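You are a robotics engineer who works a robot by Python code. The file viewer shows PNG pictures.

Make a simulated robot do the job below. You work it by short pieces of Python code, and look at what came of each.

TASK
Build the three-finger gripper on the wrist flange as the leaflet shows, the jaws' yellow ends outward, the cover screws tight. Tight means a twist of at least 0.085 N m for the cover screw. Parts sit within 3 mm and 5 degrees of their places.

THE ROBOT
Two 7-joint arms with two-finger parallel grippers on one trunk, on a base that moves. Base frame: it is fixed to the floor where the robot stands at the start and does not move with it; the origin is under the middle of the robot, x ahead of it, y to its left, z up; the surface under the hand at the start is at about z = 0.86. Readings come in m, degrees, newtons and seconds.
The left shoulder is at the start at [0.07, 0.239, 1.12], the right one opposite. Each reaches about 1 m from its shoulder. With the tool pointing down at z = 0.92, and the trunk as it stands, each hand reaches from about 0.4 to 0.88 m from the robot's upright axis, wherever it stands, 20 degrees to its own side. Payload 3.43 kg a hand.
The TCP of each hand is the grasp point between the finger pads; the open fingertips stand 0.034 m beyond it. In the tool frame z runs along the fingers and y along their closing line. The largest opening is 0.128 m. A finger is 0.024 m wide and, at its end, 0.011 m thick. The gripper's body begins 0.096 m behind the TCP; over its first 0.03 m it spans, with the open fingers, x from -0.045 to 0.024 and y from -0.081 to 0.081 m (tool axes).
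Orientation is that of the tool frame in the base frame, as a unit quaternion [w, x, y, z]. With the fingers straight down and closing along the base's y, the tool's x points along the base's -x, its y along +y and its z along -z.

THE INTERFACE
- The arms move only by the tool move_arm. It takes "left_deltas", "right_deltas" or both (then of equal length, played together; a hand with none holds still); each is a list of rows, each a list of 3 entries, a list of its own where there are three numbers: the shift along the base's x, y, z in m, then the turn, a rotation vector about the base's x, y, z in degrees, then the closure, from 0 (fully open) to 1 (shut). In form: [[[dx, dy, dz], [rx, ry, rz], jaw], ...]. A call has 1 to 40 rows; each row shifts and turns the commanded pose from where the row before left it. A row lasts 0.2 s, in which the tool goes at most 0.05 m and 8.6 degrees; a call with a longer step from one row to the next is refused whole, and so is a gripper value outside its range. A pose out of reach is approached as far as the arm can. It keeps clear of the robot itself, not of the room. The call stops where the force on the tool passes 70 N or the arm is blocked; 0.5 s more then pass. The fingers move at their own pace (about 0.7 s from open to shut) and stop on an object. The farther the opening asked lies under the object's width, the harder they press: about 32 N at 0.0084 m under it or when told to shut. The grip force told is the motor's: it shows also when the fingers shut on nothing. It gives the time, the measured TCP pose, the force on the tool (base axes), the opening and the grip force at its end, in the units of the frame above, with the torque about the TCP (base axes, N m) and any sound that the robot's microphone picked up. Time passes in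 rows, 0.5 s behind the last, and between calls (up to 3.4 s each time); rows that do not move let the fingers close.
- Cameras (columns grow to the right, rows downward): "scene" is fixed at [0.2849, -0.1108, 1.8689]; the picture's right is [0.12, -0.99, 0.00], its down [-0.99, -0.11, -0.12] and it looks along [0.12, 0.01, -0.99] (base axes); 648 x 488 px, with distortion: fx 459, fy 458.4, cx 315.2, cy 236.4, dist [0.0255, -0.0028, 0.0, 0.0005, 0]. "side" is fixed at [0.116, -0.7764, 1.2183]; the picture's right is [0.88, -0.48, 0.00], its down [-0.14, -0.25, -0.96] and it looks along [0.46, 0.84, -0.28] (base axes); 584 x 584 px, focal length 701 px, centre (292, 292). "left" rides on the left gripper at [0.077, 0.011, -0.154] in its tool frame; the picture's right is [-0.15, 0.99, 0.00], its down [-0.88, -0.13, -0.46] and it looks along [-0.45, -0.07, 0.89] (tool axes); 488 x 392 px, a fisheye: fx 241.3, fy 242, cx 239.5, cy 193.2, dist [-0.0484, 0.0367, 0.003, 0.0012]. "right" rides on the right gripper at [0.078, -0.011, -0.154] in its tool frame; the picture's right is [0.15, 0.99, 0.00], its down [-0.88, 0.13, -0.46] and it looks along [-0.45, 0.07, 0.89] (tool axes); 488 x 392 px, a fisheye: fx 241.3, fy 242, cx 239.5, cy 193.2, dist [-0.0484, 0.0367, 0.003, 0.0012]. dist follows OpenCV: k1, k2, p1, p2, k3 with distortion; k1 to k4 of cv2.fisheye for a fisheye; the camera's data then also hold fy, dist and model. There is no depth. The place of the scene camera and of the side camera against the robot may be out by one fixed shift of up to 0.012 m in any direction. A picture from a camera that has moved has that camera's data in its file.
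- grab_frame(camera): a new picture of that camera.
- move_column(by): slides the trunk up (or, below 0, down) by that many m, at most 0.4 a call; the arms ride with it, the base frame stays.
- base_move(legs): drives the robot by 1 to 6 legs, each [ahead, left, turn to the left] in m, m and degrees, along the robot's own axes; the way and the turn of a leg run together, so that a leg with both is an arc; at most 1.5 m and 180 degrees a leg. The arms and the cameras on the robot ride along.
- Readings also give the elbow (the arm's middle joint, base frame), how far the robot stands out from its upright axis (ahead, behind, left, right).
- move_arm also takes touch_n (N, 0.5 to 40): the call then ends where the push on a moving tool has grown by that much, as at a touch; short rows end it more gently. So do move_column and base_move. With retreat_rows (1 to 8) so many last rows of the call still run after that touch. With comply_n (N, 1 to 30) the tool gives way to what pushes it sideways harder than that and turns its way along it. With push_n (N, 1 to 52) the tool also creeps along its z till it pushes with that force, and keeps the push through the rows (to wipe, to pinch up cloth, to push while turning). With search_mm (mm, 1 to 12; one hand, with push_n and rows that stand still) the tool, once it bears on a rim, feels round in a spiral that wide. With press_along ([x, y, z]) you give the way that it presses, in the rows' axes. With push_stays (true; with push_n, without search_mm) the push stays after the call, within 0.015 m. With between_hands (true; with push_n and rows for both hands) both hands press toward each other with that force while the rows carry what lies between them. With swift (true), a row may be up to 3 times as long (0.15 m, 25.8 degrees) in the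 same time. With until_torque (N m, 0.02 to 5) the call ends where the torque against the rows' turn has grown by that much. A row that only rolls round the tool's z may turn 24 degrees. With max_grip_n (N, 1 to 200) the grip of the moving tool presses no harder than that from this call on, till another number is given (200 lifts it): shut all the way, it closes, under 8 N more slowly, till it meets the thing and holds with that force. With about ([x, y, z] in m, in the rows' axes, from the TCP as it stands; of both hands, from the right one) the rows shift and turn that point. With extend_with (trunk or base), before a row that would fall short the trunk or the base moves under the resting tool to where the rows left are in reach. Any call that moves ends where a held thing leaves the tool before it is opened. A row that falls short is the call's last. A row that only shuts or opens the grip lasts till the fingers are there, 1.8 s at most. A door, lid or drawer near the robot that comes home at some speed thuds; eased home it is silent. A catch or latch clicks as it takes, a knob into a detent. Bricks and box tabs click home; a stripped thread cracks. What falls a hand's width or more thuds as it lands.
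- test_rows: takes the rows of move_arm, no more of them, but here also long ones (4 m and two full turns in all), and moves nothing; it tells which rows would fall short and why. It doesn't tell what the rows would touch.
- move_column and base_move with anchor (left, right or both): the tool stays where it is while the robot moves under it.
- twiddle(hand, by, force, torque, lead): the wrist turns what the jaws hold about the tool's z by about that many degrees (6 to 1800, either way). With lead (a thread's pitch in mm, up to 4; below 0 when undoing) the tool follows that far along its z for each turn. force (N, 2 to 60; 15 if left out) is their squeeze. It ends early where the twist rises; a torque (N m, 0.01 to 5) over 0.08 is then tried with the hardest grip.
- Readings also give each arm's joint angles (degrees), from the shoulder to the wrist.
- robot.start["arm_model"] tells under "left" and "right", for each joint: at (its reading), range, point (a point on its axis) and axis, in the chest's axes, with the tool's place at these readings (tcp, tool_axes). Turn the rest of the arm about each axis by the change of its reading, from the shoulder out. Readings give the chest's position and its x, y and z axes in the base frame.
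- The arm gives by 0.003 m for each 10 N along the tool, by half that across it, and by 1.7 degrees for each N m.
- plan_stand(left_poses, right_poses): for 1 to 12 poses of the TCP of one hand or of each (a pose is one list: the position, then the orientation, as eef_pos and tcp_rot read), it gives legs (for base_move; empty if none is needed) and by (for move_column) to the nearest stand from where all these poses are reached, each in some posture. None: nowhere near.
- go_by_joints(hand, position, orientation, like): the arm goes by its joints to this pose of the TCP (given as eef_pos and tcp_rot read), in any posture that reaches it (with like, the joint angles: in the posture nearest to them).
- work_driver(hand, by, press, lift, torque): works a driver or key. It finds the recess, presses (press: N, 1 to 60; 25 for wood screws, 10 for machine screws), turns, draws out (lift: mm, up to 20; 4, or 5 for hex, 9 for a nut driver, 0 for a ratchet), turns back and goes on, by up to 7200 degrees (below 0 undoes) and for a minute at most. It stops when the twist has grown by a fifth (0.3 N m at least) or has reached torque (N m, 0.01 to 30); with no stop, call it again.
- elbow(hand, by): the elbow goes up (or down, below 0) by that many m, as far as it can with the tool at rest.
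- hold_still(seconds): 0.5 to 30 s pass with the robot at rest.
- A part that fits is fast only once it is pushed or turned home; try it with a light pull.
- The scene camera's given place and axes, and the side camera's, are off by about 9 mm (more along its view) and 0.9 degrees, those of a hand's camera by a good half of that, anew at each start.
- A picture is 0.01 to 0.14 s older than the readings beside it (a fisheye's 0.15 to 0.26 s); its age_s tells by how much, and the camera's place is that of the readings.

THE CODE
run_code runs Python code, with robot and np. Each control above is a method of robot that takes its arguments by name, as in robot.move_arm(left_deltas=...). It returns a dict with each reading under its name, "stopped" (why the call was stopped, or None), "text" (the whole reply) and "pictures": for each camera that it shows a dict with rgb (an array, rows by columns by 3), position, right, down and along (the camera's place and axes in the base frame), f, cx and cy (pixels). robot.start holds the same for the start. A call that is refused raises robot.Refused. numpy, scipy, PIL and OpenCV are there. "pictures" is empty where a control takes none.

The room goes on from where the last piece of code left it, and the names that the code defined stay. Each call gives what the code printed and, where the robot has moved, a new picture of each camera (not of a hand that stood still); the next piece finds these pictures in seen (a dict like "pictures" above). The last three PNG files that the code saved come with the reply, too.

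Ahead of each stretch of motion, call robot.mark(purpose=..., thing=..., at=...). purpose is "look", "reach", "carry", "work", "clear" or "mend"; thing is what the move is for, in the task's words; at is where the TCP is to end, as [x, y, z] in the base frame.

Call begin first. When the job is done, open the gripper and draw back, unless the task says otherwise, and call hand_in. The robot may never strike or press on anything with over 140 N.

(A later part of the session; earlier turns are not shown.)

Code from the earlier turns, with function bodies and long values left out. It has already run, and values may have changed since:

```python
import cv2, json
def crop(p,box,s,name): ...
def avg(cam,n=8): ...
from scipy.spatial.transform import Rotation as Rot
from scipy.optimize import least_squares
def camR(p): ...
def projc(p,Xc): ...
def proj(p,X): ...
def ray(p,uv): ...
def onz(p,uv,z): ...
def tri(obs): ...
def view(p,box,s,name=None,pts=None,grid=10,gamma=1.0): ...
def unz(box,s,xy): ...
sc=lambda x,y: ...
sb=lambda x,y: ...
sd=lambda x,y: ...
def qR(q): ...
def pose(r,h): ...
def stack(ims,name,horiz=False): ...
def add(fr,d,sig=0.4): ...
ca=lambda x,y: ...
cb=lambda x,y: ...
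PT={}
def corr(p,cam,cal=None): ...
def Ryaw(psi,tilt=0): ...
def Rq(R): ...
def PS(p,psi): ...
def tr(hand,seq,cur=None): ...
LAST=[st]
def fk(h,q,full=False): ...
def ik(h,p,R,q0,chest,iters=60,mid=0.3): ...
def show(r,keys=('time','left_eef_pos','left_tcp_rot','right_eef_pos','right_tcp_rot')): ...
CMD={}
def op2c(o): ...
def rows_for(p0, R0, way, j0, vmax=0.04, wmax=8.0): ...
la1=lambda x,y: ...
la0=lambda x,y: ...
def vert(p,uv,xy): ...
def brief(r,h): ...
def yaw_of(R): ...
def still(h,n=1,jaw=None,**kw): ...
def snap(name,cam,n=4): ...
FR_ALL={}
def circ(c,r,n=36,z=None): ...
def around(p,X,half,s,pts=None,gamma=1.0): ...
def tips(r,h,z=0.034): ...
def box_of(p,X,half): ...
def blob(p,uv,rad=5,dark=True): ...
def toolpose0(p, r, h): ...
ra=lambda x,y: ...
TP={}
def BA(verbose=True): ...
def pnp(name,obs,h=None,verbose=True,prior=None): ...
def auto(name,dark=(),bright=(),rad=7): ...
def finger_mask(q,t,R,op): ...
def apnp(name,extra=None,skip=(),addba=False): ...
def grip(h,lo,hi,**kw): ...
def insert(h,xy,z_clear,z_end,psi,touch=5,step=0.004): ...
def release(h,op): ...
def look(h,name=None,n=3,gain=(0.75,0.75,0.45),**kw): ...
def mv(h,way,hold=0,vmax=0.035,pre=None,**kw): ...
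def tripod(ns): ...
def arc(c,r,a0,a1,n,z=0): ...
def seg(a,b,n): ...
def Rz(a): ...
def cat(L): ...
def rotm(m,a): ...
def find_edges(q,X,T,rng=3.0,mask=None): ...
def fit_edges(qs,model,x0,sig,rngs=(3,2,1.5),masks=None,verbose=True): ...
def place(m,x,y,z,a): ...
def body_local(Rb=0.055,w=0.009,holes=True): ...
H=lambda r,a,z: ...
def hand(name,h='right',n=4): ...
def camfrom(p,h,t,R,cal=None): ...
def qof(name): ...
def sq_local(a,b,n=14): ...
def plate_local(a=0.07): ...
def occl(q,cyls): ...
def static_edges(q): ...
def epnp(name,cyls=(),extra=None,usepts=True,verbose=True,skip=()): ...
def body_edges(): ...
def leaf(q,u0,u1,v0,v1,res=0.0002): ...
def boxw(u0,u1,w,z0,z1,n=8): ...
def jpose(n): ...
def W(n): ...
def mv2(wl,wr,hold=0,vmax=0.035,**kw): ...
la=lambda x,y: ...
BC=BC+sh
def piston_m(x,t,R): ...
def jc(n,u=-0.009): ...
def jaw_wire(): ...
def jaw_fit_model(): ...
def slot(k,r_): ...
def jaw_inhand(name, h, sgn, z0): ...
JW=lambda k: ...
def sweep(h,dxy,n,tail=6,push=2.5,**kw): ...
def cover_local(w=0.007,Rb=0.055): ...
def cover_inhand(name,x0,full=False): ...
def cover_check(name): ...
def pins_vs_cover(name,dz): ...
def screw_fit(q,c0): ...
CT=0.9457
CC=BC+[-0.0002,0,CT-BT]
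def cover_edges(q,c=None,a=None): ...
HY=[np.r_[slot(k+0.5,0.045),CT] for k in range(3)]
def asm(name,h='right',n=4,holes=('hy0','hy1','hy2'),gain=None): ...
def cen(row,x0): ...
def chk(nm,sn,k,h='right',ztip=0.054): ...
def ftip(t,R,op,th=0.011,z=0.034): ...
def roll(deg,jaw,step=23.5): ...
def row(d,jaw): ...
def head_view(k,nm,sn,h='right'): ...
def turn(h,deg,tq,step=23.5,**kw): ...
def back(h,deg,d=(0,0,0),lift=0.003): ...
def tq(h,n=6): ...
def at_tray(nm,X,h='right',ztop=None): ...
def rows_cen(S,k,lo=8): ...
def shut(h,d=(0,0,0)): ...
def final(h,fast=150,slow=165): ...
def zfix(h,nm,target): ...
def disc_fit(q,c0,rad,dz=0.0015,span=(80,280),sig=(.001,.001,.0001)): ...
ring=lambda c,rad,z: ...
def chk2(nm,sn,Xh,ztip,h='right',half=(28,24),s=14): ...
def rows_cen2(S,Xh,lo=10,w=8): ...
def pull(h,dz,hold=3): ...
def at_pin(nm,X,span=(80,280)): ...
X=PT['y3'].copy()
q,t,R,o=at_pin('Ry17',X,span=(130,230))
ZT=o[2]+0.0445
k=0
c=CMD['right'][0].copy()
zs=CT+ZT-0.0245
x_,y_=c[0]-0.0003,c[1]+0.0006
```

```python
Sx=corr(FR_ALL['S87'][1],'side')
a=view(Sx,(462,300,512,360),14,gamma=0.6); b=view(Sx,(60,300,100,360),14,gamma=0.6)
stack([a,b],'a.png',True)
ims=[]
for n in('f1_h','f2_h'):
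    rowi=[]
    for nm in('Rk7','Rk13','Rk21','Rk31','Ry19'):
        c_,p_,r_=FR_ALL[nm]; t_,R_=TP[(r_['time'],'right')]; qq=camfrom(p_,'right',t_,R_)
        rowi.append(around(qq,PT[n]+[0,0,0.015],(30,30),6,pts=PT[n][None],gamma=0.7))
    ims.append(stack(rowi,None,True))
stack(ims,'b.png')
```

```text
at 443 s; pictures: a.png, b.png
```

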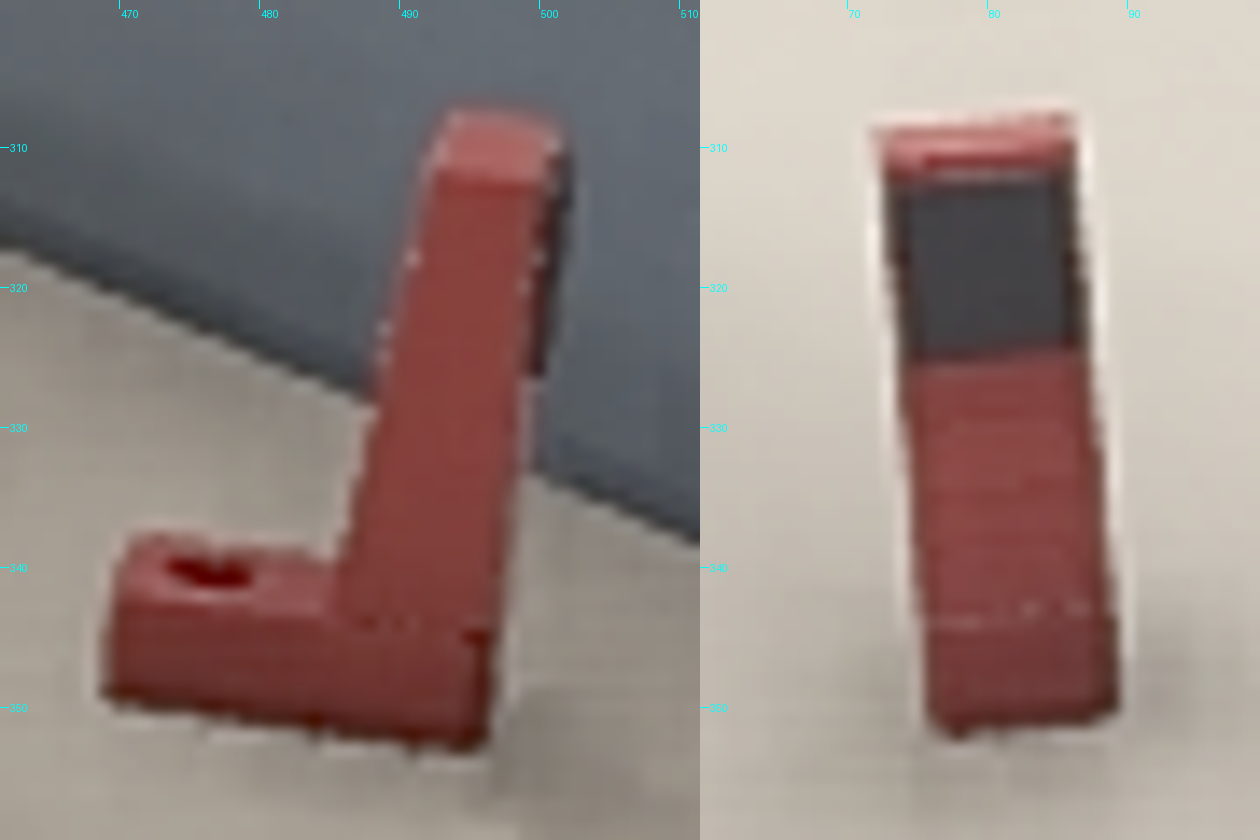

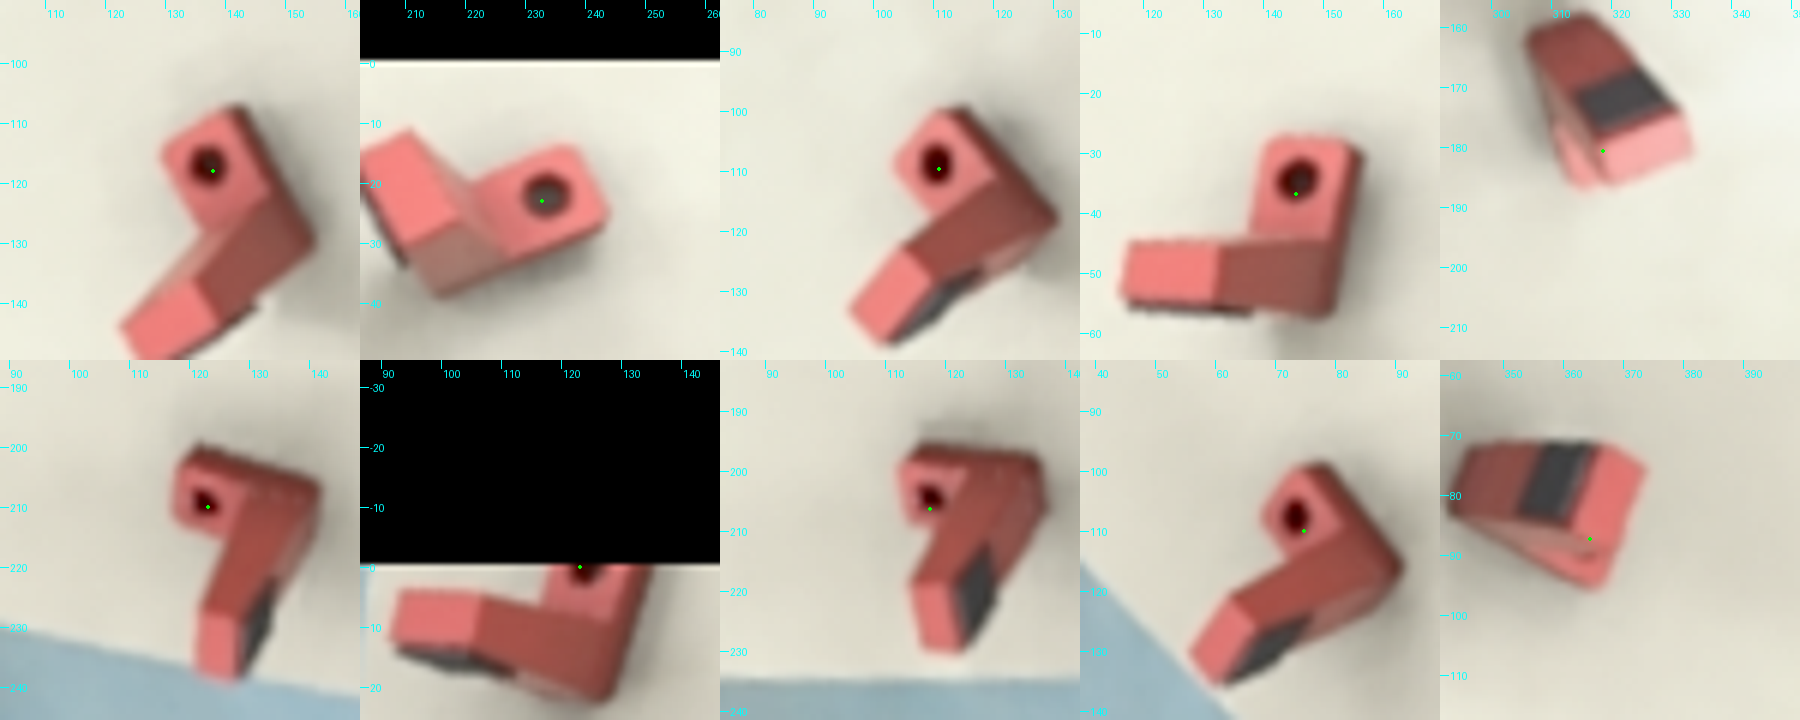

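```python
FS=dict(u0=-0.026,u1=0.009,w=0.009,hf=0.010,ub=-0.012,ut=-0.016,H=0.058,rh=0.0043)
def fing_wire(s=None):
    s=s or FS; u0,u1,w,hf,ub,ut,H,rh=[s[k] for k in('u0','u1','w','hf','ub','ut','H','rh')]
    L=[]
    def sg(a,b,n):
        a=np.array(a,float);b=np.array(b,float); d=(b-a)/np.linalg.norm(b-a)*0.0018; return seg(a+d,b-d,n)
    for y in(-w,w):
        L+=[sg((u0,y,0),(u1,y,0),8),sg((u1,y,0),(u1,y,hf),3),sg((u1,y,hf),(ub,y,hf),6),sg((ub,y,hf),(ut,y,H),10),sg((ut,y,H),(u0,y,H),3),sg((u0,y,0),(u0,y,H-0.019),8)]
    for u,z in((u0,0),(u1,0),(u1,hf),(ub,hf),(ut,H),(u0,H)): L.append(sg((u,-w,z),(u,w,z),5))
    L.append(arc((0,0),rh,0,330,12,hf))
    return cat(L)
def fing_vis(Xl,cam,s=None):
    s=s or FS; u0,u1,w,hf,ub,ut,H=[s[k] for k in('u0','u1','w','hf','ub','ut','H')]
    d=cam-Xl; d/=np.linalg.norm(d,axis=1)[:,None]; e=0.0003
    P=Xl[:,None]+d[:,None]*np.arange(0.0005,0.07,0.0005)[None,:,None]; u,y,z=P[...,0],P[...,1],P[...,2]
    foot=(u>u0+e)&(u<u1-e)&(abs(y)<w-e)&(z>e)&(z<hf-e)
    up=(u>u0+e)&(u<ub+(ut-ub)*(z-hf)/(H-hf)-e)&(abs(y)<w-e)&(z>e)&(z<H-e)
    return ~(foot|up).any(1)
def Rzd(a): return Rot.from_euler('z',a,degrees=True).as_matrix()
def fing_fit(views,P0,shape=(),sig=(0.003,0.003,0.0003,8),rngs=(3,2,1.5),s0=None,verbose=True):
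    # views: list of (q, part index, mask or None); P0: list of (x,y,z,angle)
    s0=dict(s0 or FS); P0=np.array(P0,float); n=P0.size
    x0=np.r_[P0.ravel(),[s0[k] for k in shape]]; sg=np.r_[np.tile(sig,len(P0)),[0.002]*len(shape)]; x=x0.copy()
    def unpack(x):
        s=dict(s0); s.update(zip(shape,x[n:])); return x[:n].reshape(-1,4),s
    for rg_ in rngs:
        P,s=unpack(x); Xl,Tl=fing_wire(s); E=[]
        for q,i,m in views:
            Rr=Rzd(P[i,3]); vis=fing_vis(Xl,Rr.T@(q['position']-P[i,:3]),s); X=Xl@Rr.T+P[i,:3]
            e,nv,ok,g=find_edges(q,X,Tl@Rr.T,rg_,m); uv=proj(q,X); hh,ww=q['rgb'].shape[:2]
            E.append((e,nv,ok&vis&(uv[:,0]>4)&(uv[:,1]>4)&(uv[:,0]<ww-5)&(uv[:,1]<hh-5),g))
        def res(y):
            P,s=unpack(x0+y*sg); Xl,_=fing_wire(s); o=[]
            for (q,i,m),(e,nv,ok,g) in zip(views,E):
                o.append((((proj(q,Xl@Rzd(P[i,3]).T+P[i,:3])-e)*nv).sum(1)*np.minimum(g/25,1))[ok]/0.4)
            return np.concatenate(o+[y])
        so=least_squares(res,(x-x0)/sg,loss='cauchy',diff_step=1e-3,x_scale=1.0); x=x0+so.x*sg
    P,s=unpack(x)
    if verbose: print(np.round(P,4),{k:round(v*1e3,1) for k,v in s.items()} if shape else '','n',len(so.fun)-len(x),'med',round(float(np.median(np.abs(so.fun[:-len(x)])))*0.4,2))
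    return P,s
def fing_pts(q,P,s=None):
    Xl,_=fing_wire(s); Rr=Rzd(P[3]); return (Xl@Rr.T+P[:3])[fing_vis(Xl,Rr.T@(q['position']-P[:3]),s)]
VN=['Rk7','Rk13','Rk21','Rk31','Ry19','Rk12','Ry18','Rk8','Rn4']
Qs={nm:qof(nm)[0] for nm in VN}
P0=[(0.4225,0.1175,0.860,17),(0.2921,0.1454,0.860,70),(0.7525,-0.119,0.860,118)]
Sc=snap('C9','scene',4)
views=[(Qs[nm],i,None) for nm in VN for i in(0,1)]+[(Sx,1,None),(Sx,2,None),(Sc,2,None)]
PF,s=fing_fit(views,P0,shape=list(FS),rngs=(4,3,2,1.5))
ims=[]
for i in(0,1):
    ims.append(stack([around(Qs[nm],PF[i,:3]+[0,0,0.028],(30,30),6,pts=fing_pts(Qs[nm],PF[i],s),gamma=0.7) for nm in VN[:5]],None,True))
ims.append(stack([around(qq,PF[i,:3]+[0,0,0.028],(30,30),6,pts=fing_pts(qq,PF[i],s),gamma=0.7) for qq,i in((Sx,1),(Sx,2),(Sc,2),(Sc,1))],None,True))
stack(ims,'b.png')
```

```text
[[  0.4228   0.1194   0.8579  32.234 ]
 [  0.2924   0.1464   0.8589  79.6243]
 [  0.7523  -0.119    0.8601 130.8035]] {'u0': np.float64(-27.2), 'u1': np.float64(8.0), 'w': np.float64(8.8), 'hf': np.float64(11.4), 'ub': np.float64(-11.1), 'ut': np.float64(-17.6), 'H': np.float64(57.6), 'rh': np.float64(4.1)} n 1439 med 0.29
at 443 s; pictures: b.png
```

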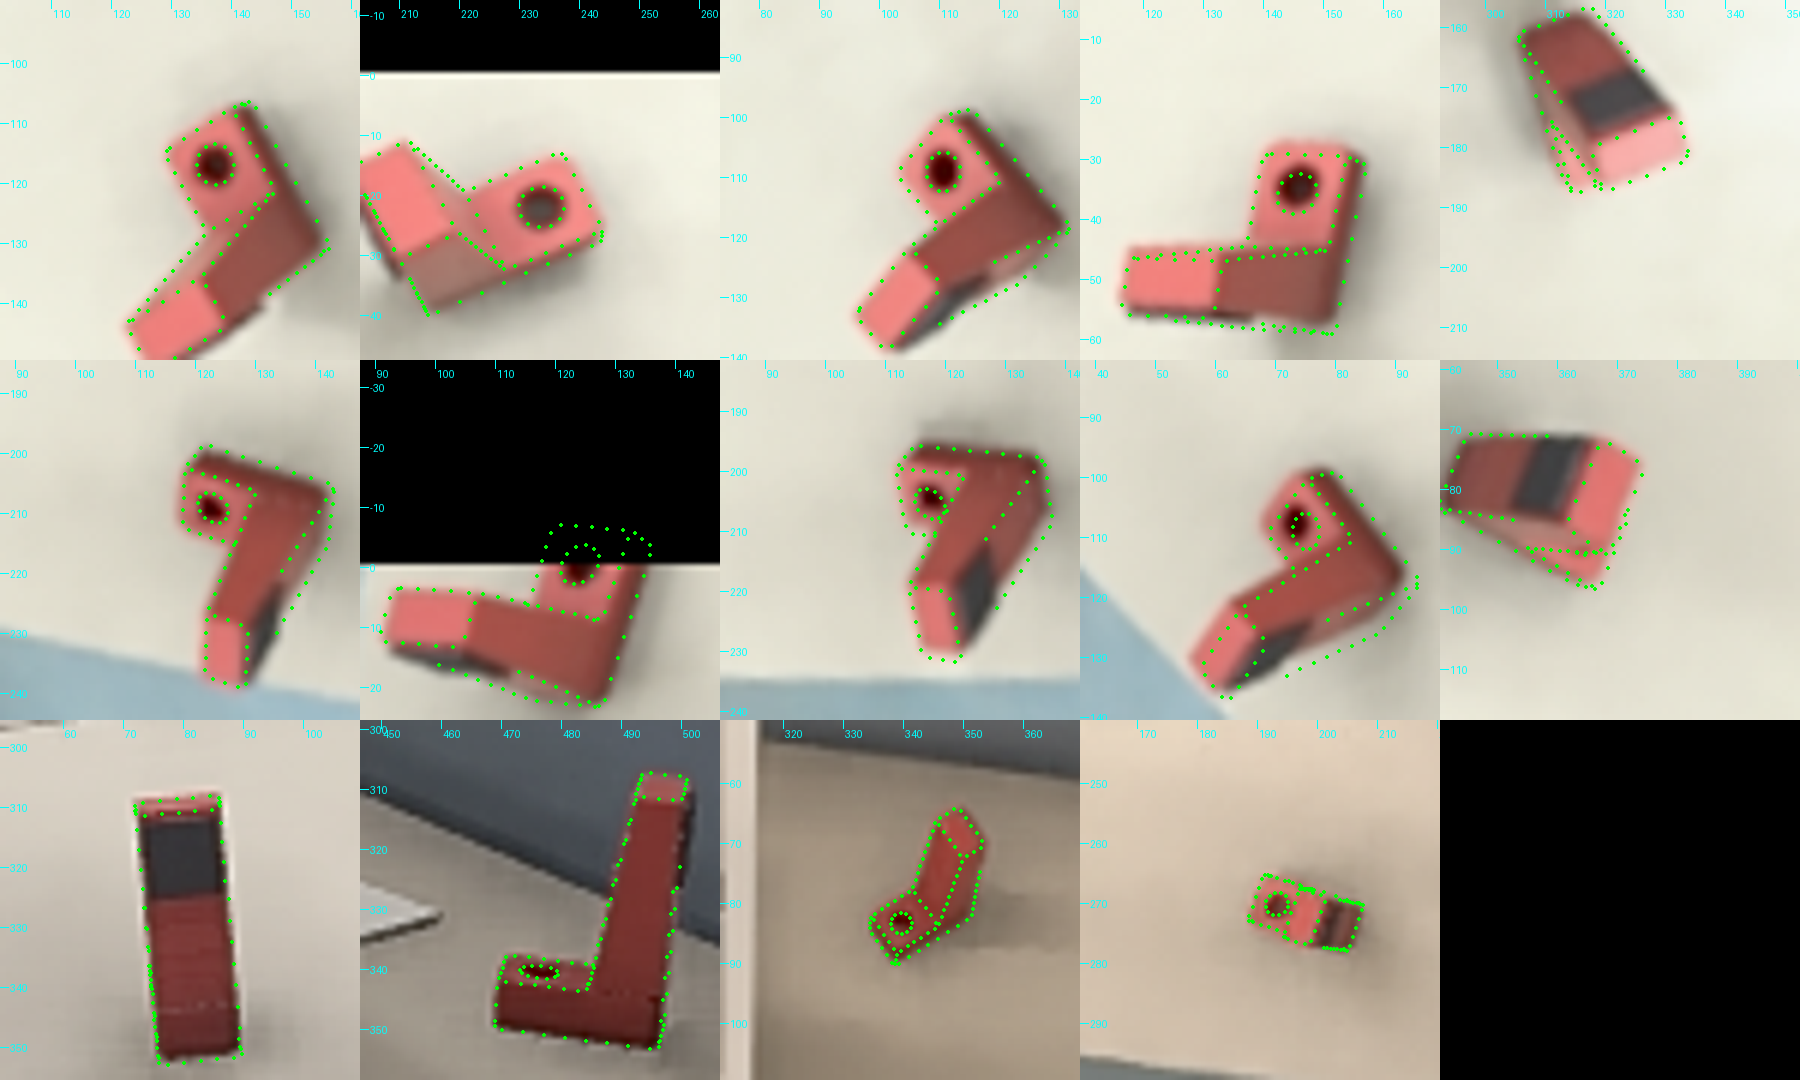

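```python
VN=['Rk7','Rk13','Rk21','Ry19','Rk12','Ry18','Rk8','Rn4','Rk17','Rk28','Ry13']
Qs={nm:qof(nm)[0] for nm in VN}
views=[(Qs[nm],i,None) for nm in VN for i in(0,1)]+[(Sx,1,None),(Sx,2,None),(Sc,2,None),(Sx,1,None),(Sx,2,None)]
P0=PF.copy(); P0[:,2]=0.860
PF,s=fing_fit(views,P0,shape=list(FS),rngs=(2,1.5),sig=(0.003,0.003,0.00002,8),s0=s)
FS=s
UG=-0.0195
def gp(P): a=np.radians(P[3]); return np.array([P[0]+UG*np.cos(a),P[1]+UG*np.sin(a)])
g1,g2,g3=[gp(P) for P in PF]; print(g1,g2,g3)
print(tr('right',[((0.40,0.01,1.02),0),((*g1,0.96),-148),((*g1,0.921),-148),((0.403,-0.029,1.03),-181),((*g2,0.96),-100),((*g2,0.921),-100),((0.365,-0.006,1.03),-61),((*g3,0.96),-49),((*g3,0.921),-49)]))
```

```text
[[  0.4227   0.1193   0.8579  32.6607]
 [  0.2925   0.1463   0.8593  79.3598]
 [  0.7524  -0.119    0.86   131.2161]] {'u0': np.float64(-27.2), 'u1': np.float64(8.1), 'w': np.float64(8.8), 'hf': np.float64(11.5), 'ub': np.float64(-11.1), 'ut': np.float64(-17.5), 'H': np.float64(57.3), 'rh': np.float64(4.1)} n 1774 med 0.26
[0.4063 0.1088] [0.2889 0.1271] [ 0.7652 -0.1337]
right hand would fall short: row 8, 9 (row 8: the arm is stretched; short by 0.066 m and 2.0 degrees; no clear posture reaches the last pose from here; it does with the base 0.2 m ahead and 0.0 to the left; it does with the tool turned by [-2.0, -30.0, 0.0] degrees about the base axes; with extend_with the robot looks for a place from which the rows are in reach)
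at 443 s; pictures: scene, side
```

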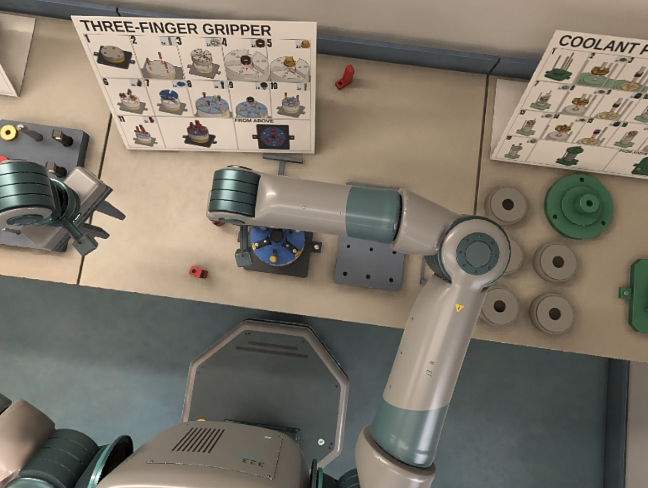

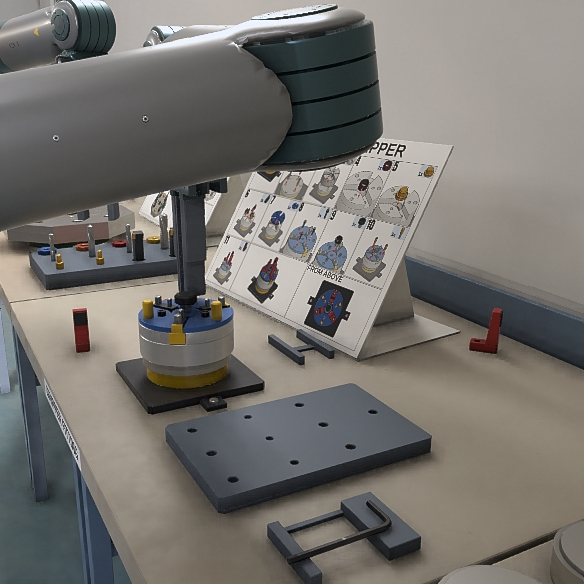

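```python
robot.mark(purpose='clear',thing='third yellow pin',at=[0.4,0.01,1.01])
release('right',0.019)
c=CMD['right'][0].copy()
CMD['left']=[np.array([0.359,0.2768,1.038]),CMD['left'][1]]
psi1=PF[0,3]-180
robot.mark(purpose='reach',thing='first red finger',at=[float(g1[0]),float(g1[1]),0.921])
r=mv2([((0.352,0.30,1.05),CMD['left'][1],None,0.015),((0.335,0.43,1.085),CMD['left'][1],None,0.02),((0.33,0.45,1.09),CMD['left'][1],None,0.012)],
      [((c[0],c[1],1.010),0,None),((0.402,0.050,1.018),-60,op2c(0.034)),((g1[0]-0.001,g1[1]-0.004,0.990),psi1+8,None),((g1[0]-0.001,g1[1]-0.002,0.975),psi1,None),((g1[0]-0.001,g1[1]-0.002,0.961),psi1,None,0.008)],hold=1)
def fview(nm,P,h='right',pnp=True,sig=(0.003,0.003,0.00002,4),held=False):
    if pnp: q,t,R=asm(nm,h)
    else: q,t,R=hand(nm,h)
    m=cv2.dilate(finger_mask(q,t,R,LAST[0][h+'_opening']+0.001),np.ones((3,3),np.uint8))
    Pf,_=fing_fit([(q,0,m)],[P],sig=sig,rngs=(3,2,1.5)); Pf=Pf[0]
    a=np.radians(Pf[3]); G=np.array([Pf[0]+UG*np.cos(a),Pf[1]+UG*np.sin(a),Pf[2]])
    print('grip point in tool mm',np.round(R.T@(G-t)*1e3,1),'d base',np.round((G-t)[:2]*1e3,1),'dyaw',round((Pf[3]-yaw_of(R))%180-(180 if (Pf[3]-yaw_of(R))%180>90 else 0),2))
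    around(q,Pf[:3]+[0,0,0.02],(36,42),10,pts=fing_pts(q,Pf),gamma=0.8).save('a.png'); return q,t,R,Pf,G
q,t,R,Pf,G=fview('Rf1',[PF[0,0],PF[0,1],0.860,PF[0,3]])
```

```text
t=443.4 right p=[0.4    0.0084 0.9893] tipz=0.9553 yaw=0.3 tilt=[-0.11 -0.46] F=[-1.1, 0.4, 0.0] T=[0.0, 0.03, -0.02] open=0.0182 grip=0.0 q=[101, 16, -87, 105, -79, 93, -91] stop=None
t=448.7 left p=[0.3312 0.451  1.09  ] tipz=1.0560 yaw=58.4 tilt=[-0.36 -0.07] F=[0.4, 0.0, 1.1] T=[-0.02, -0.05, 0.01] open=0.0342 grip=0.1 q=[119, 74, -90, 114, -71, 112, -78] stop=None
   meas-cmd mm [1.2 1.  0. ]
t=448.7 right p=[0.4062 0.1053 0.9601] tipz=0.9261 yaw=-147.1 tilt=[0.12 0.39] F=[-0.4, -0.4, 0.1] T=[0.0, 0.0, -0.01] open=0.0341 grip=0.1 q=[109, 2, -102, 93, -71, 78, 54] stop=None
   meas-cmd mm [ 0.9 -1.5 -0.9]
Rf1 tcp [0.4071 0.1071 0.9601] yaw -147.0 vs reading [ 0.2  0.6 -0.2] vs cmd [ 1.9  0.3 -0.9] edges 33 pts 0 med 0.08
[[ 0.4235  0.1183  0.86   32.5696]]  n 91 med 0.09
grip point in tool mm [  0.7   0.2 100.1] d base [-0.1  0.6] dyaw -0.43
at 449 s; pictures: scene, right, left, side, a.png
```

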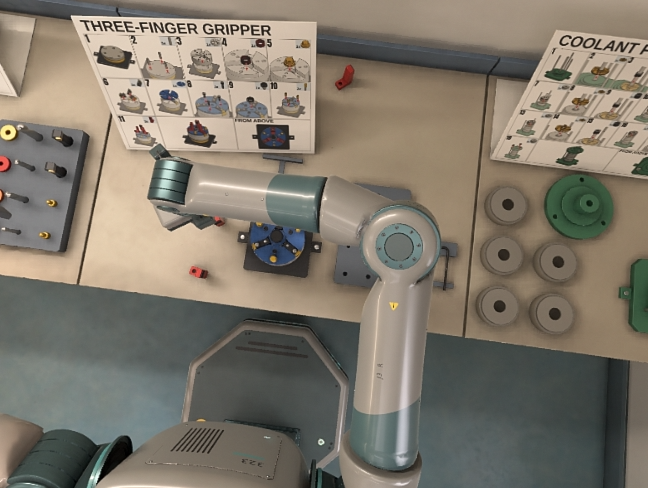

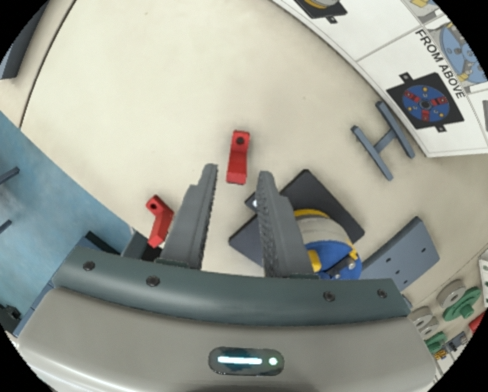

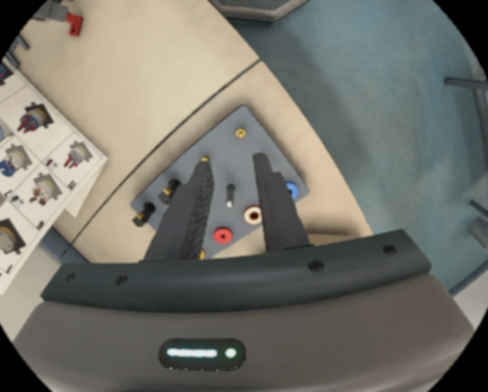

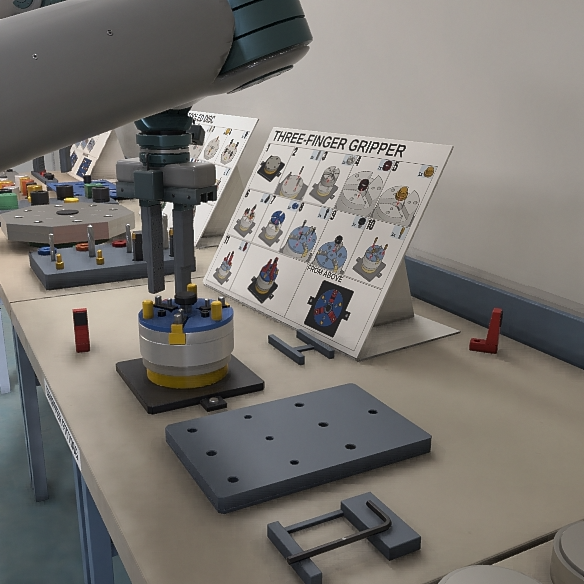

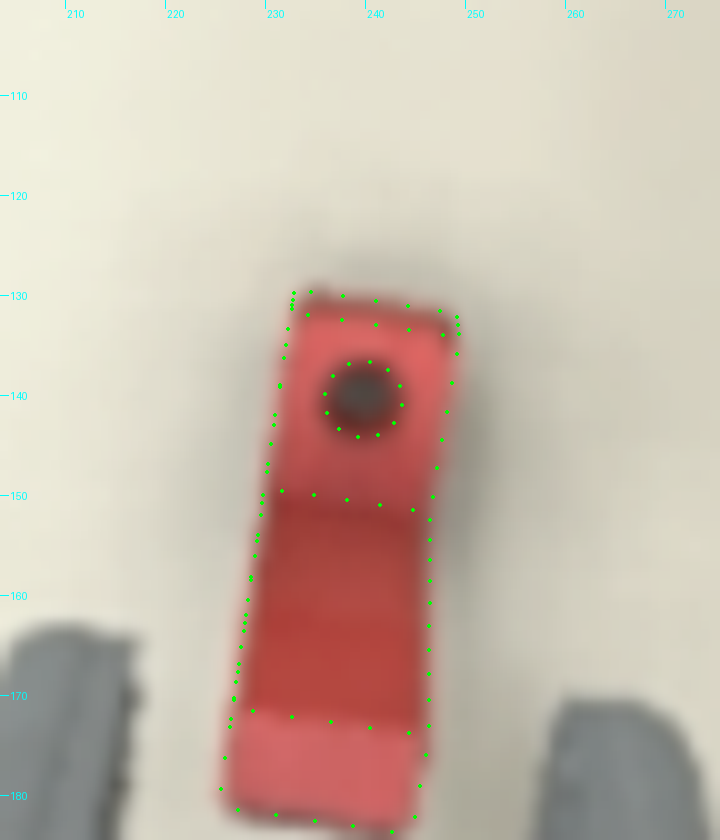

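```python
c=CMD['right'][0].copy(); psi1-=0.3
r=mv('right',[((c[0],c[1]+0.0004,0.9215),psi1,None,0.011)],hold=1)
q,t,R,Pf,G=fview('Rf2',Pf)
o=R.T@(G-t); assert abs(o[0])<0.003 and abs(o[1])<0.002
grip('right',0.014,0.020)
q,t,R,Pf,G=fview('Rf3',Pf,sig=(0.002,0.002,0.0002,3))
def intool(P,t,R): return R.T@(P[:3]-t), P[3]-yaw_of(R)
HF,HA=intool(Pf,t,R); print('hole (bottom) in tool',np.round(HF*1e3,1),HA)
```

```text
t=450.1 right p=[0.4059 0.108  0.9199] tipz=0.8859 yaw=-147.6 tilt=[0.09 0.5 ] F=[0.2, 0.4, 0.8] T=[0.04, -0.01, 0.04] open=0.0341 grip=0.0 q=[107, 2, -105, 94, -73, 75, 55] stop=None
   meas-cmd mm [ 0.6  0.8 -1.6]
Rf2 tcp [0.4065 0.1087 0.9192] yaw -147.43 vs reading [ 0.8  0.1 -1.2] vs cmd [ 1.3  1.5 -2.3] edges 27 pts 0 med 0.07
[[ 0.4234  0.1181  0.86   32.749 ]]  n 91 med 0.2
grip point in tool mm [ 0.3  1.5 59.2] d base [ 0.5 -1.1] dyaw 0.17
t=450.7 right p=[0.4063 0.1078 0.9197] tipz=0.8857 yaw=-147.6 tilt=[0.06 0.61] F=[0.6, -0.5, -0.3] T=[-0.02, -0.01, 0.02] open=0.0168 grip=32.0 q=[107, 2, -105, 94, -73, 75, 55] stop=None
Rf3 tcp [0.4073 0.1085 0.9193] yaw -147.55 vs reading [ 1.5  0.  -1. ] vs cmd [ 2.1  1.3 -2.2] edges 26 pts 0 med 0.08
[[ 0.4233  0.1187  0.8601 32.3001]]  n 53 med 0.2
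grip point in tool mm [-0.1  0.3 59.2] d base [-0.6 -0.2] dyaw -0.15
hole (bottom) in tool [19.4  0.3 59. ] 179.85175584176005
at 451 s; pictures: scene, right, side, a.png
```

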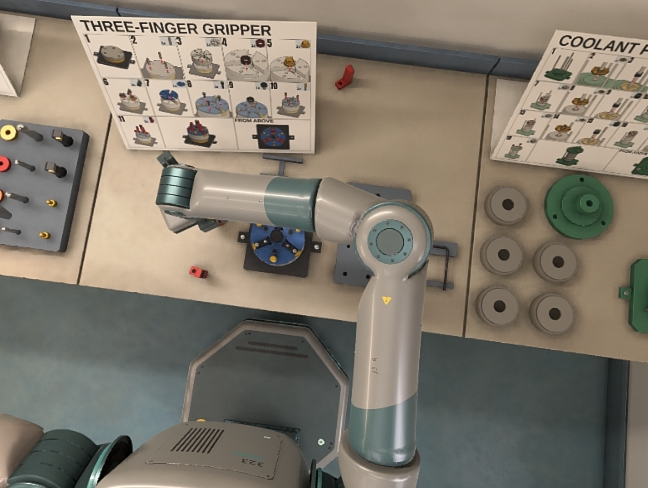

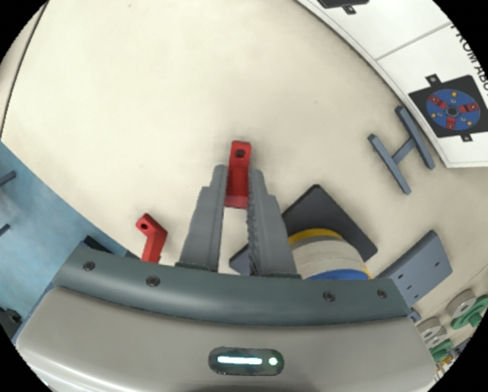

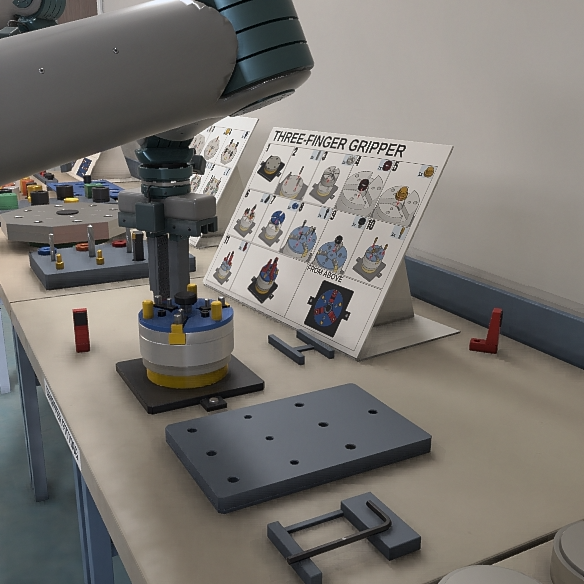

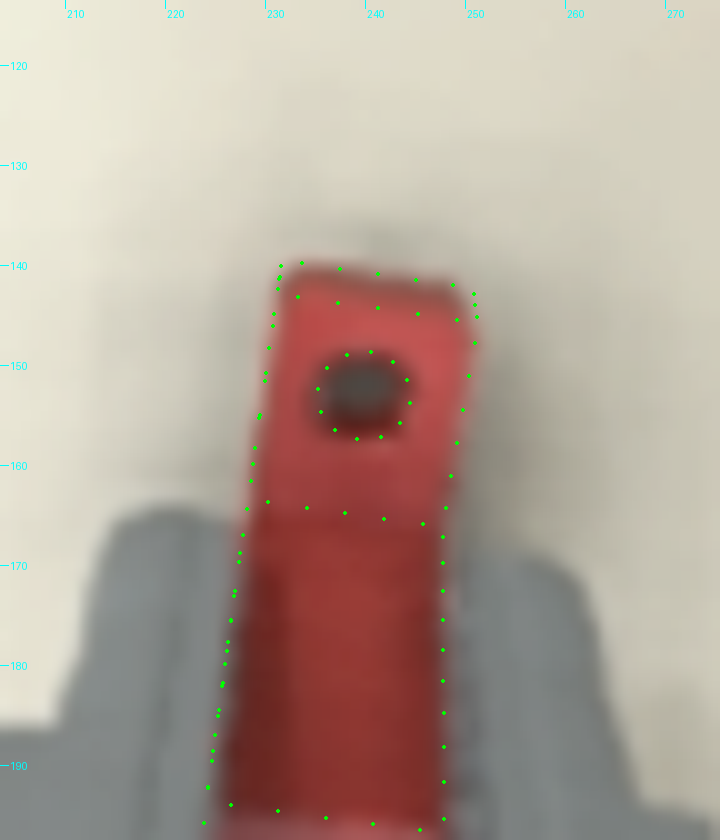

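```python
def pins_meas(names,ks=(0,1,2)):
    out={}
    for k in ks:
        for j,(r_,rad) in enumerate(((0.045,0.004),(0.027,0.003))):
            L=[]
            for nm in names:
                q,t,R=qof(nm); X=np.array([*slot(k,r_),0.9575]); uv=proj(q,X)[0]
                m=cv2.dilate(finger_mask(q,t,R,FR_ALL[nm][2]['right_opening']),np.ones((5,5),np.uint8))
                u,v=np.round(uv).astype(int)
                if m[v-4:v+5,u-4:u+5].any(): continue
                im=q['rgb'][v-7:v+8,u-7:u+8].astype(float); w=im.min(2); w=np.clip(w-0.5*(w.max()+np.median(w))*0.95,0,None)
                from scipy.ndimage import label
                lb,n=label(w>0); l=lb[np.unravel_index(np.argmax(w*np.exp(-((np.mgrid[-7:8,-7:8]**2).sum(0))/30)),w.shape)]; w=np.minimum(w,0.5*w.max())*(lb==l)
                yy,xx=np.mgrid[v-7:v+8,u-7:u+8]; b=np.array([(w*xx).sum(),(w*yy).sum()])/w.sum()
                L.append(onz(q,b,0.9575).ravel()[:2])
            L=np.array(L); out[k,j]=np.median(L,0) if len(L) else None
            print(k,j,np.round(L*1e3,1).tolist())
    return out
PM=pins_meas(['Ry19','Ry18','Ry7','Ry5','Rn9','Rn5','Ry14','Ry13'])
for k in range(3):
    a,b=PM[k,0],PM[k,1]; print(k,a,b,'ang',np.degrees(np.arctan2(*(a-b)[::-1])).round(1),'len',np.linalg.norm(a-b).round(4))
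cen_=np.mean([PM[k,0] for k in range(3)],0); print(cen_,[ (np.linalg.norm(PM[k,0]-cen_).round(4),np.degrees(np.arctan2(*(PM[k,0]-cen_)[::-1])).round(1)) for k in range(3)])
```

```text
0 0 [[421.6, -27.9], [421.8, -28.1]]
0 1 [[403.2, -28.5], [403.8, -28.6], [404.7, -28.2], [404.2, -28.1]]
1 0 [[355.9, 9.9], [356.6, 9.7], [356.1, 9.9], [357.0, 10.6], [357.1, 10.1], [356.9, 10.3]]
1 1 [[364.6, -5.9], [365.2, -5.5], [364.9, -5.8], [365.4, -5.4]]
2 0 [[352.8, -66.9], [353.3, -66.7], [352.6, -66.9], [353.5, -66.2], [353.1, -66.9], [353.1, -66.3]]
2 1 [[362.4, -51.9], [362.5, -51.5], [362.0, -51.8], [362.8, -51.1]]
0 [ 0.4217 -0.028 ] [ 0.404  -0.0283] ang 1.0 len 0.0177
1 [0.3568 0.01  ] [ 0.365  -0.0056] ang 117.8 len 0.0177
2 [ 0.3531 -0.0668] [ 0.3625 -0.0517] ang -121.8 len 0.0178
[ 0.3772 -0.0283] [(np.float64(0.0445), np.float64(0.3)), (np.float64(0.0434), np.float64(118.1)), (np.float64(0.0454), np.float64(-122.0))]
at 451 s; pictures: none, as the robot has not moved
```

```python
k=0; A=-1.2; psiA=A-180
robot.mark(purpose='carry',thing='first red finger',at=[0.4026,-0.0285,1.007])
c=CMD['right'][0].copy()
r=mv('right',[((c[0],c[1],0.945),psi1,None,0.015),((0.407,0.100,1.020),-158,None),((0.406,0.050,1.042),-170,None),((0.403,-0.024,1.042),psiA,None),((0.4020,-0.0303,1.033),psiA,None),((0.4020,-0.0303,1.0215),psiA,None,0.005)],hold=1)
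def held_pose(t,R): return np.r_[t+R@HF,yaw_of(R)+HA]
def jview(nm,sn,k,h='right',half=(30,36),s=12):
    q,t,R=asm(nm,h); S=snap(sn,'side',6); P=held_pose(t,R)
    pin=np.r_[ring(PM[k,0],0.004,0.9575)[::2]]
    a=around(S,np.r_[slot(k,0.036),0.962],half,s,pts=np.r_[fing_pts(S,P)[::2],pin],gamma=0.7)
    b=around(q,np.r_[P[:2],0.965],half,s,pts=np.r_[ring(P,0.0042,P[2])[::2]],gamma=0.9)
    stack([a,b],'a.png',True); print('hole',P.round(4)); return q,t,R,S,P
q,t,R,S,P=jview('Rf4','S88',k)
```

```text
t=454.0 right p=[ 0.4035 -0.0304  1.0202] tipz=0.9862 yaw=179.0 tilt=[0.23 0.34] F=[-0.6, 0.0, -1.4] T=[0.04, 0.01, 0.0] open=0.0168 grip=31.5 q=[119, 20, -105, 106, -65, 79, 81] stop=None
   meas-cmd mm [ 1.5 -0.1 -1.3]
Rf4 tcp [ 0.4048 -0.0295  1.0228] yaw 178.97 vs reading [ 1.4 -0.2  2. ] vs cmd [2.8 0.8 1.3] edges 46 pts 4 med 0.24
hole [  0.4238  -0.0299   0.9636 358.8207]
at 454 s; pictures: scene, right, side, a.png
```

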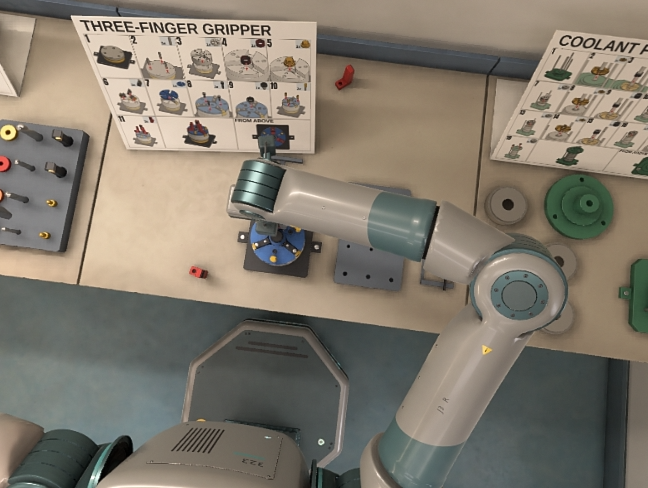

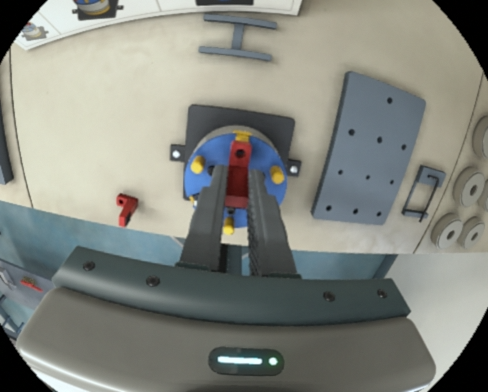

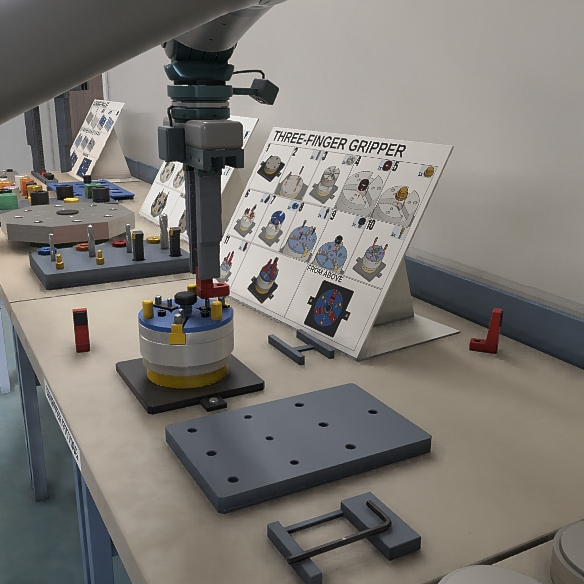

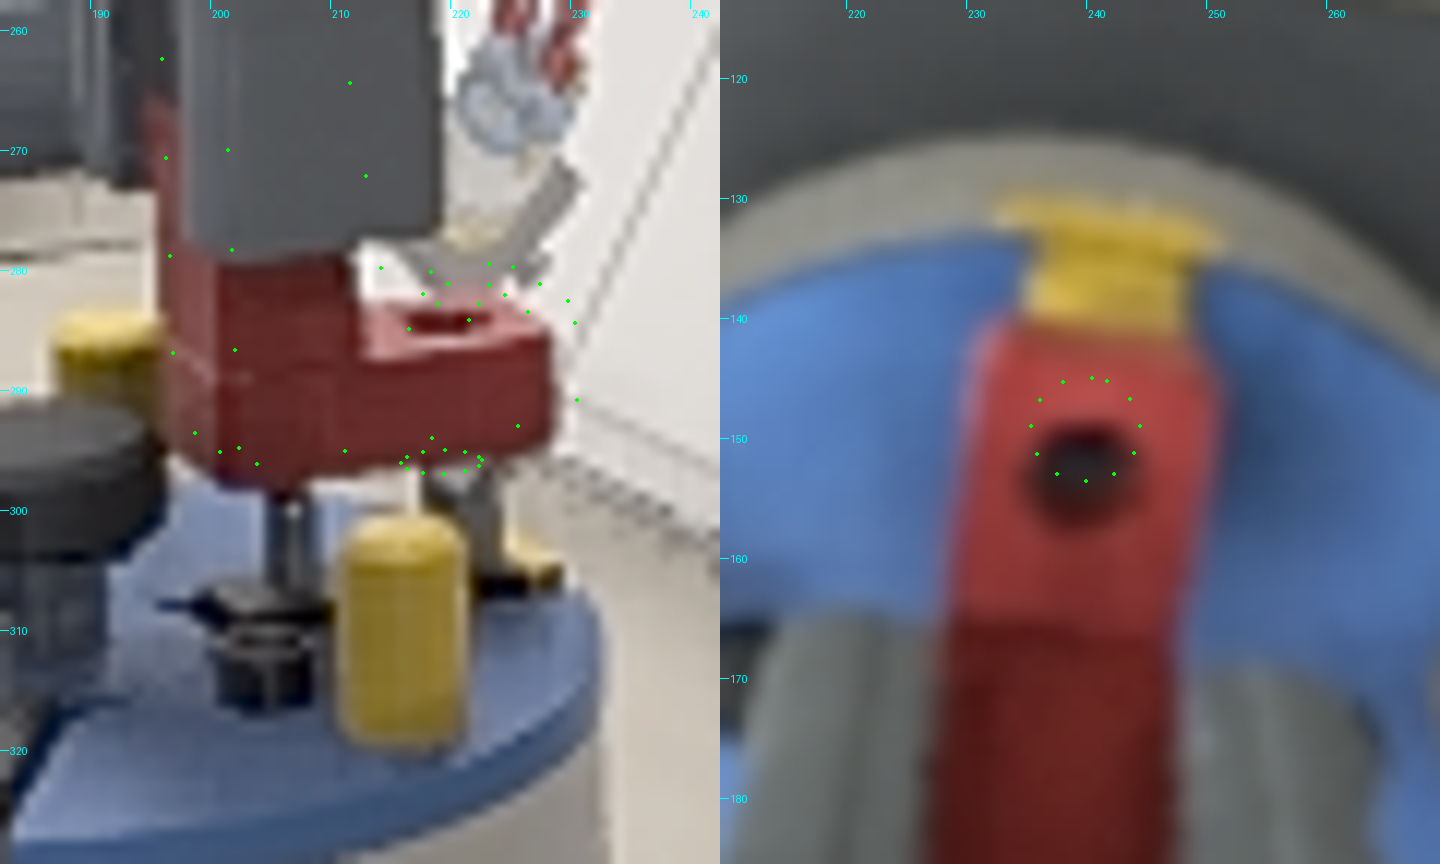

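```python
def side_fit(S,P,sig=(0.002,0.0003,0.003,0.5),mask=None):
    Pf,_=fing_fit([(S,0,mask)],[P],sig=sig,rngs=(3,2,1.5)); return Pf[0]
def side_mask(S,t,R,op,extra=()):
    m=np.zeros(S['rgb'].shape[:2],np.uint8)
    for sy in(-1,1):
        Pn=np.array([t+R@np.array([sx*0.0125,sy*(op/2+dy),z]) for sx in(-1,1) for dy,z in((0,0.036),(0.012,0.036),(0,-0.09),(0.02,-0.09))])
        if (R@np.array([0,sy,0]))@(S['position']-t)>-0.05: cv2.fillConvexPoly(m,cv2.convexHull(np.round(proj(S,Pn)).astype(np.int32)),1)
    for c_,rad,z0,z1 in extra:
        cv2.fillConvexPoly(m,cv2.convexHull(np.round(proj(S,np.r_[ring(c_,rad,z0),ring(c_,rad,z1)])).astype(np.int32)),1)
    return cv2.dilate(m,np.ones((3,3),np.uint8))
P2=P.copy(); P2[0]-=0.0015; P2[2]-=0.003
Ps=side_fit(S,P2,mask=side_mask(S,t+[-0.0015,0,-0.003],R,0.0168,[(CC,0.013,0.957,0.967),(HY[2],0.006,0.946,0.966)]))
gap=Ps[2]-0.9575; print('gap',gap)
def jaw_under(P,gap): # jaw edges if aligned under the finger
    z=P[2]-gap-0.032; return place(jaw_wire(),P[0],P[1],z,P[3])
Xj,Tj=jaw_under(P,gap)
a=around(S,np.r_[slot(k,0.036),0.962],(30,24),14,pts=np.r_[fing_pts(S,Ps),ring(Ps,0.004,0.9575)[::2],ring(Ps[:2]-0.018*np.array([np.cos(np.radians(Ps[3])),np.sin(np.radians(Ps[3]))]),0.003,0.9575)[::2]],gamma=0.7)
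b=around(q,np.r_[P[:2],0.955],(22,24),14,pts=np.r_[Xj[np.linalg.norm(Xj[:,:2]-BC[:2],axis=1)>0.051],fing_pts(q,P)],gamma=0.9)
stack([a,b],'a.png',True)
```

```text
[[  0.422   -0.0299   0.961  358.4646]]  n 48 med 0.26
gap 0.0034713379162134572
at 454 s; pictures: a.png
```

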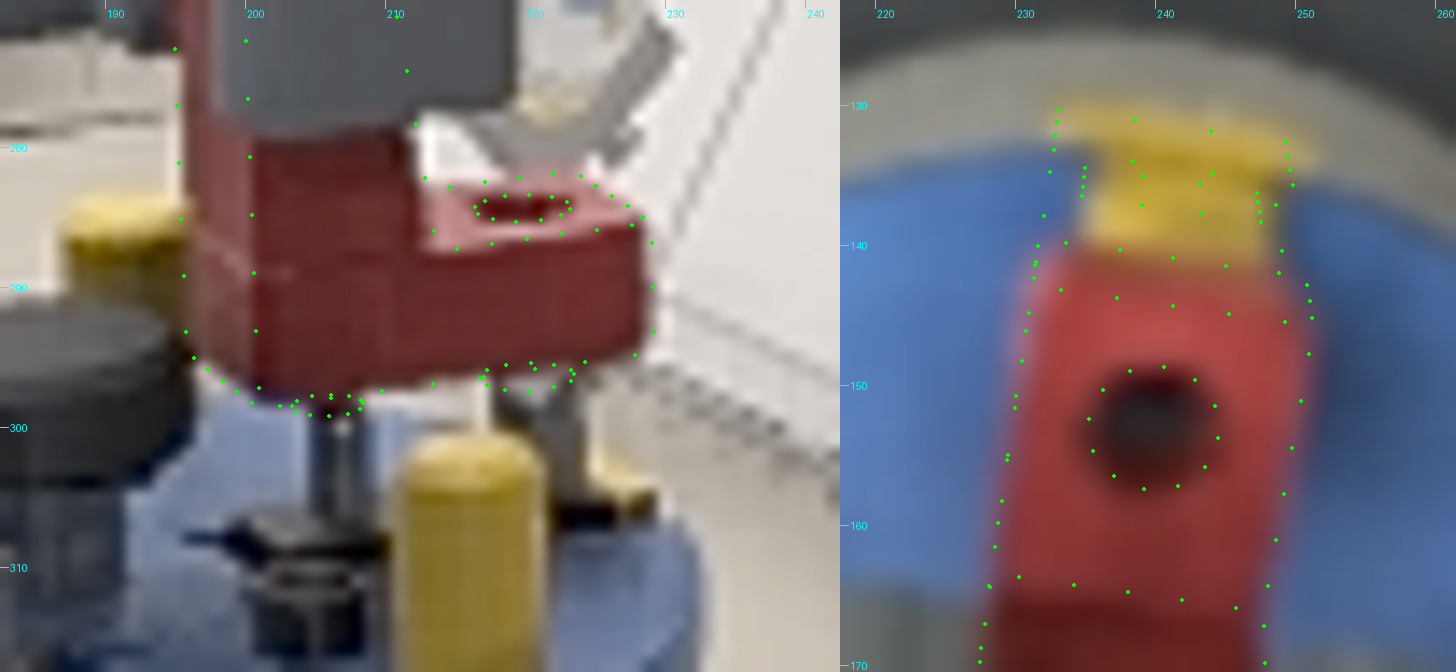

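```python
c=CMD['right'][0].copy(); x_,y_=c[0]+0.0006,c[1]-0.0010
r=mv('right',[((x_,y_,c[2]-0.001),psiA,None),((x_,y_,c[2]-0.007),psiA,None,0.0015),((x_,y_,c[2]-0.017),psiA,None,0.0025)],touch_n=7)
def jcheck(nm,sn,k,extra,dP=(0,0,0),h='right'):
    q,t,R=hand(nm,h); S=snap(sn,'side',6); P=held_pose(t,R); P[:3]+=dP
    Ps=side_fit(S,P,mask=side_mask(S,t+np.array(dP),R,0.0168,extra)); gap=Ps[2]-0.9575; print('gap to pin tops',round(gap,4))
    Xj,Tj=jaw_under(P,gap); e=np.array([np.cos(np.radians(Ps[3])),np.sin(np.radians(Ps[3]))])
    a=around(S,np.r_[slot(k,0.036),0.958],(30,24),14,pts=np.r_[fing_pts(S,Ps),ring(Ps,0.004,0.951)[::2],ring(Ps[:2]-0.018*e,0.003,0.951)[::2]],gamma=0.7)
    P[:3]-=dP; Xj=Xj-np.array(dP)
    b=around(q,np.r_[P[:2],P[2]-0.004],(24,24),14,pts=np.r_[Xj[(Xj[:,:2]-P[:2])@e>0.006],fing_pts(q,P)],gamma=0.9)
    stack([a,b],'a.png',True); return q,t,R,S,Ps
EX0=[(CC,0.013,0.957,0.967),(HY[2],0.006,0.946,0.966)]
q,t,R,S,Ps=jcheck('Rf5','S89',k,EX0)
```

```text
t=456.6 right p=[ 0.4057 -0.0309  1.0086] tipz=0.9746 yaw=179.0 tilt=[0.12 0.34] F=[0.1, -0.5, -1.1] T=[-0.02, 0.05, -0.03] open=0.0168 grip=31.9 q=[118, 20, -105, 106, -66, 78, 81] stop=stopped in row 9 (right hand): the force on the tool changed by as much as was asked; the commanded pose now lies on the row's line, as far along as the tool got
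   heard: snap
   stopped in row 9 (right hand): the force on the tool changed by as much as was asked; the commanded pose now lies on the row's line, as far along as the tool got
   meas-cmd mm [3.1 0.4 4.1]
[[  0.4238  -0.0307   0.9485 358.6369]]  n 46 med 0.24
gap to pin tops -0.009
at 457 s; pictures: scene, right, side, a.png
```

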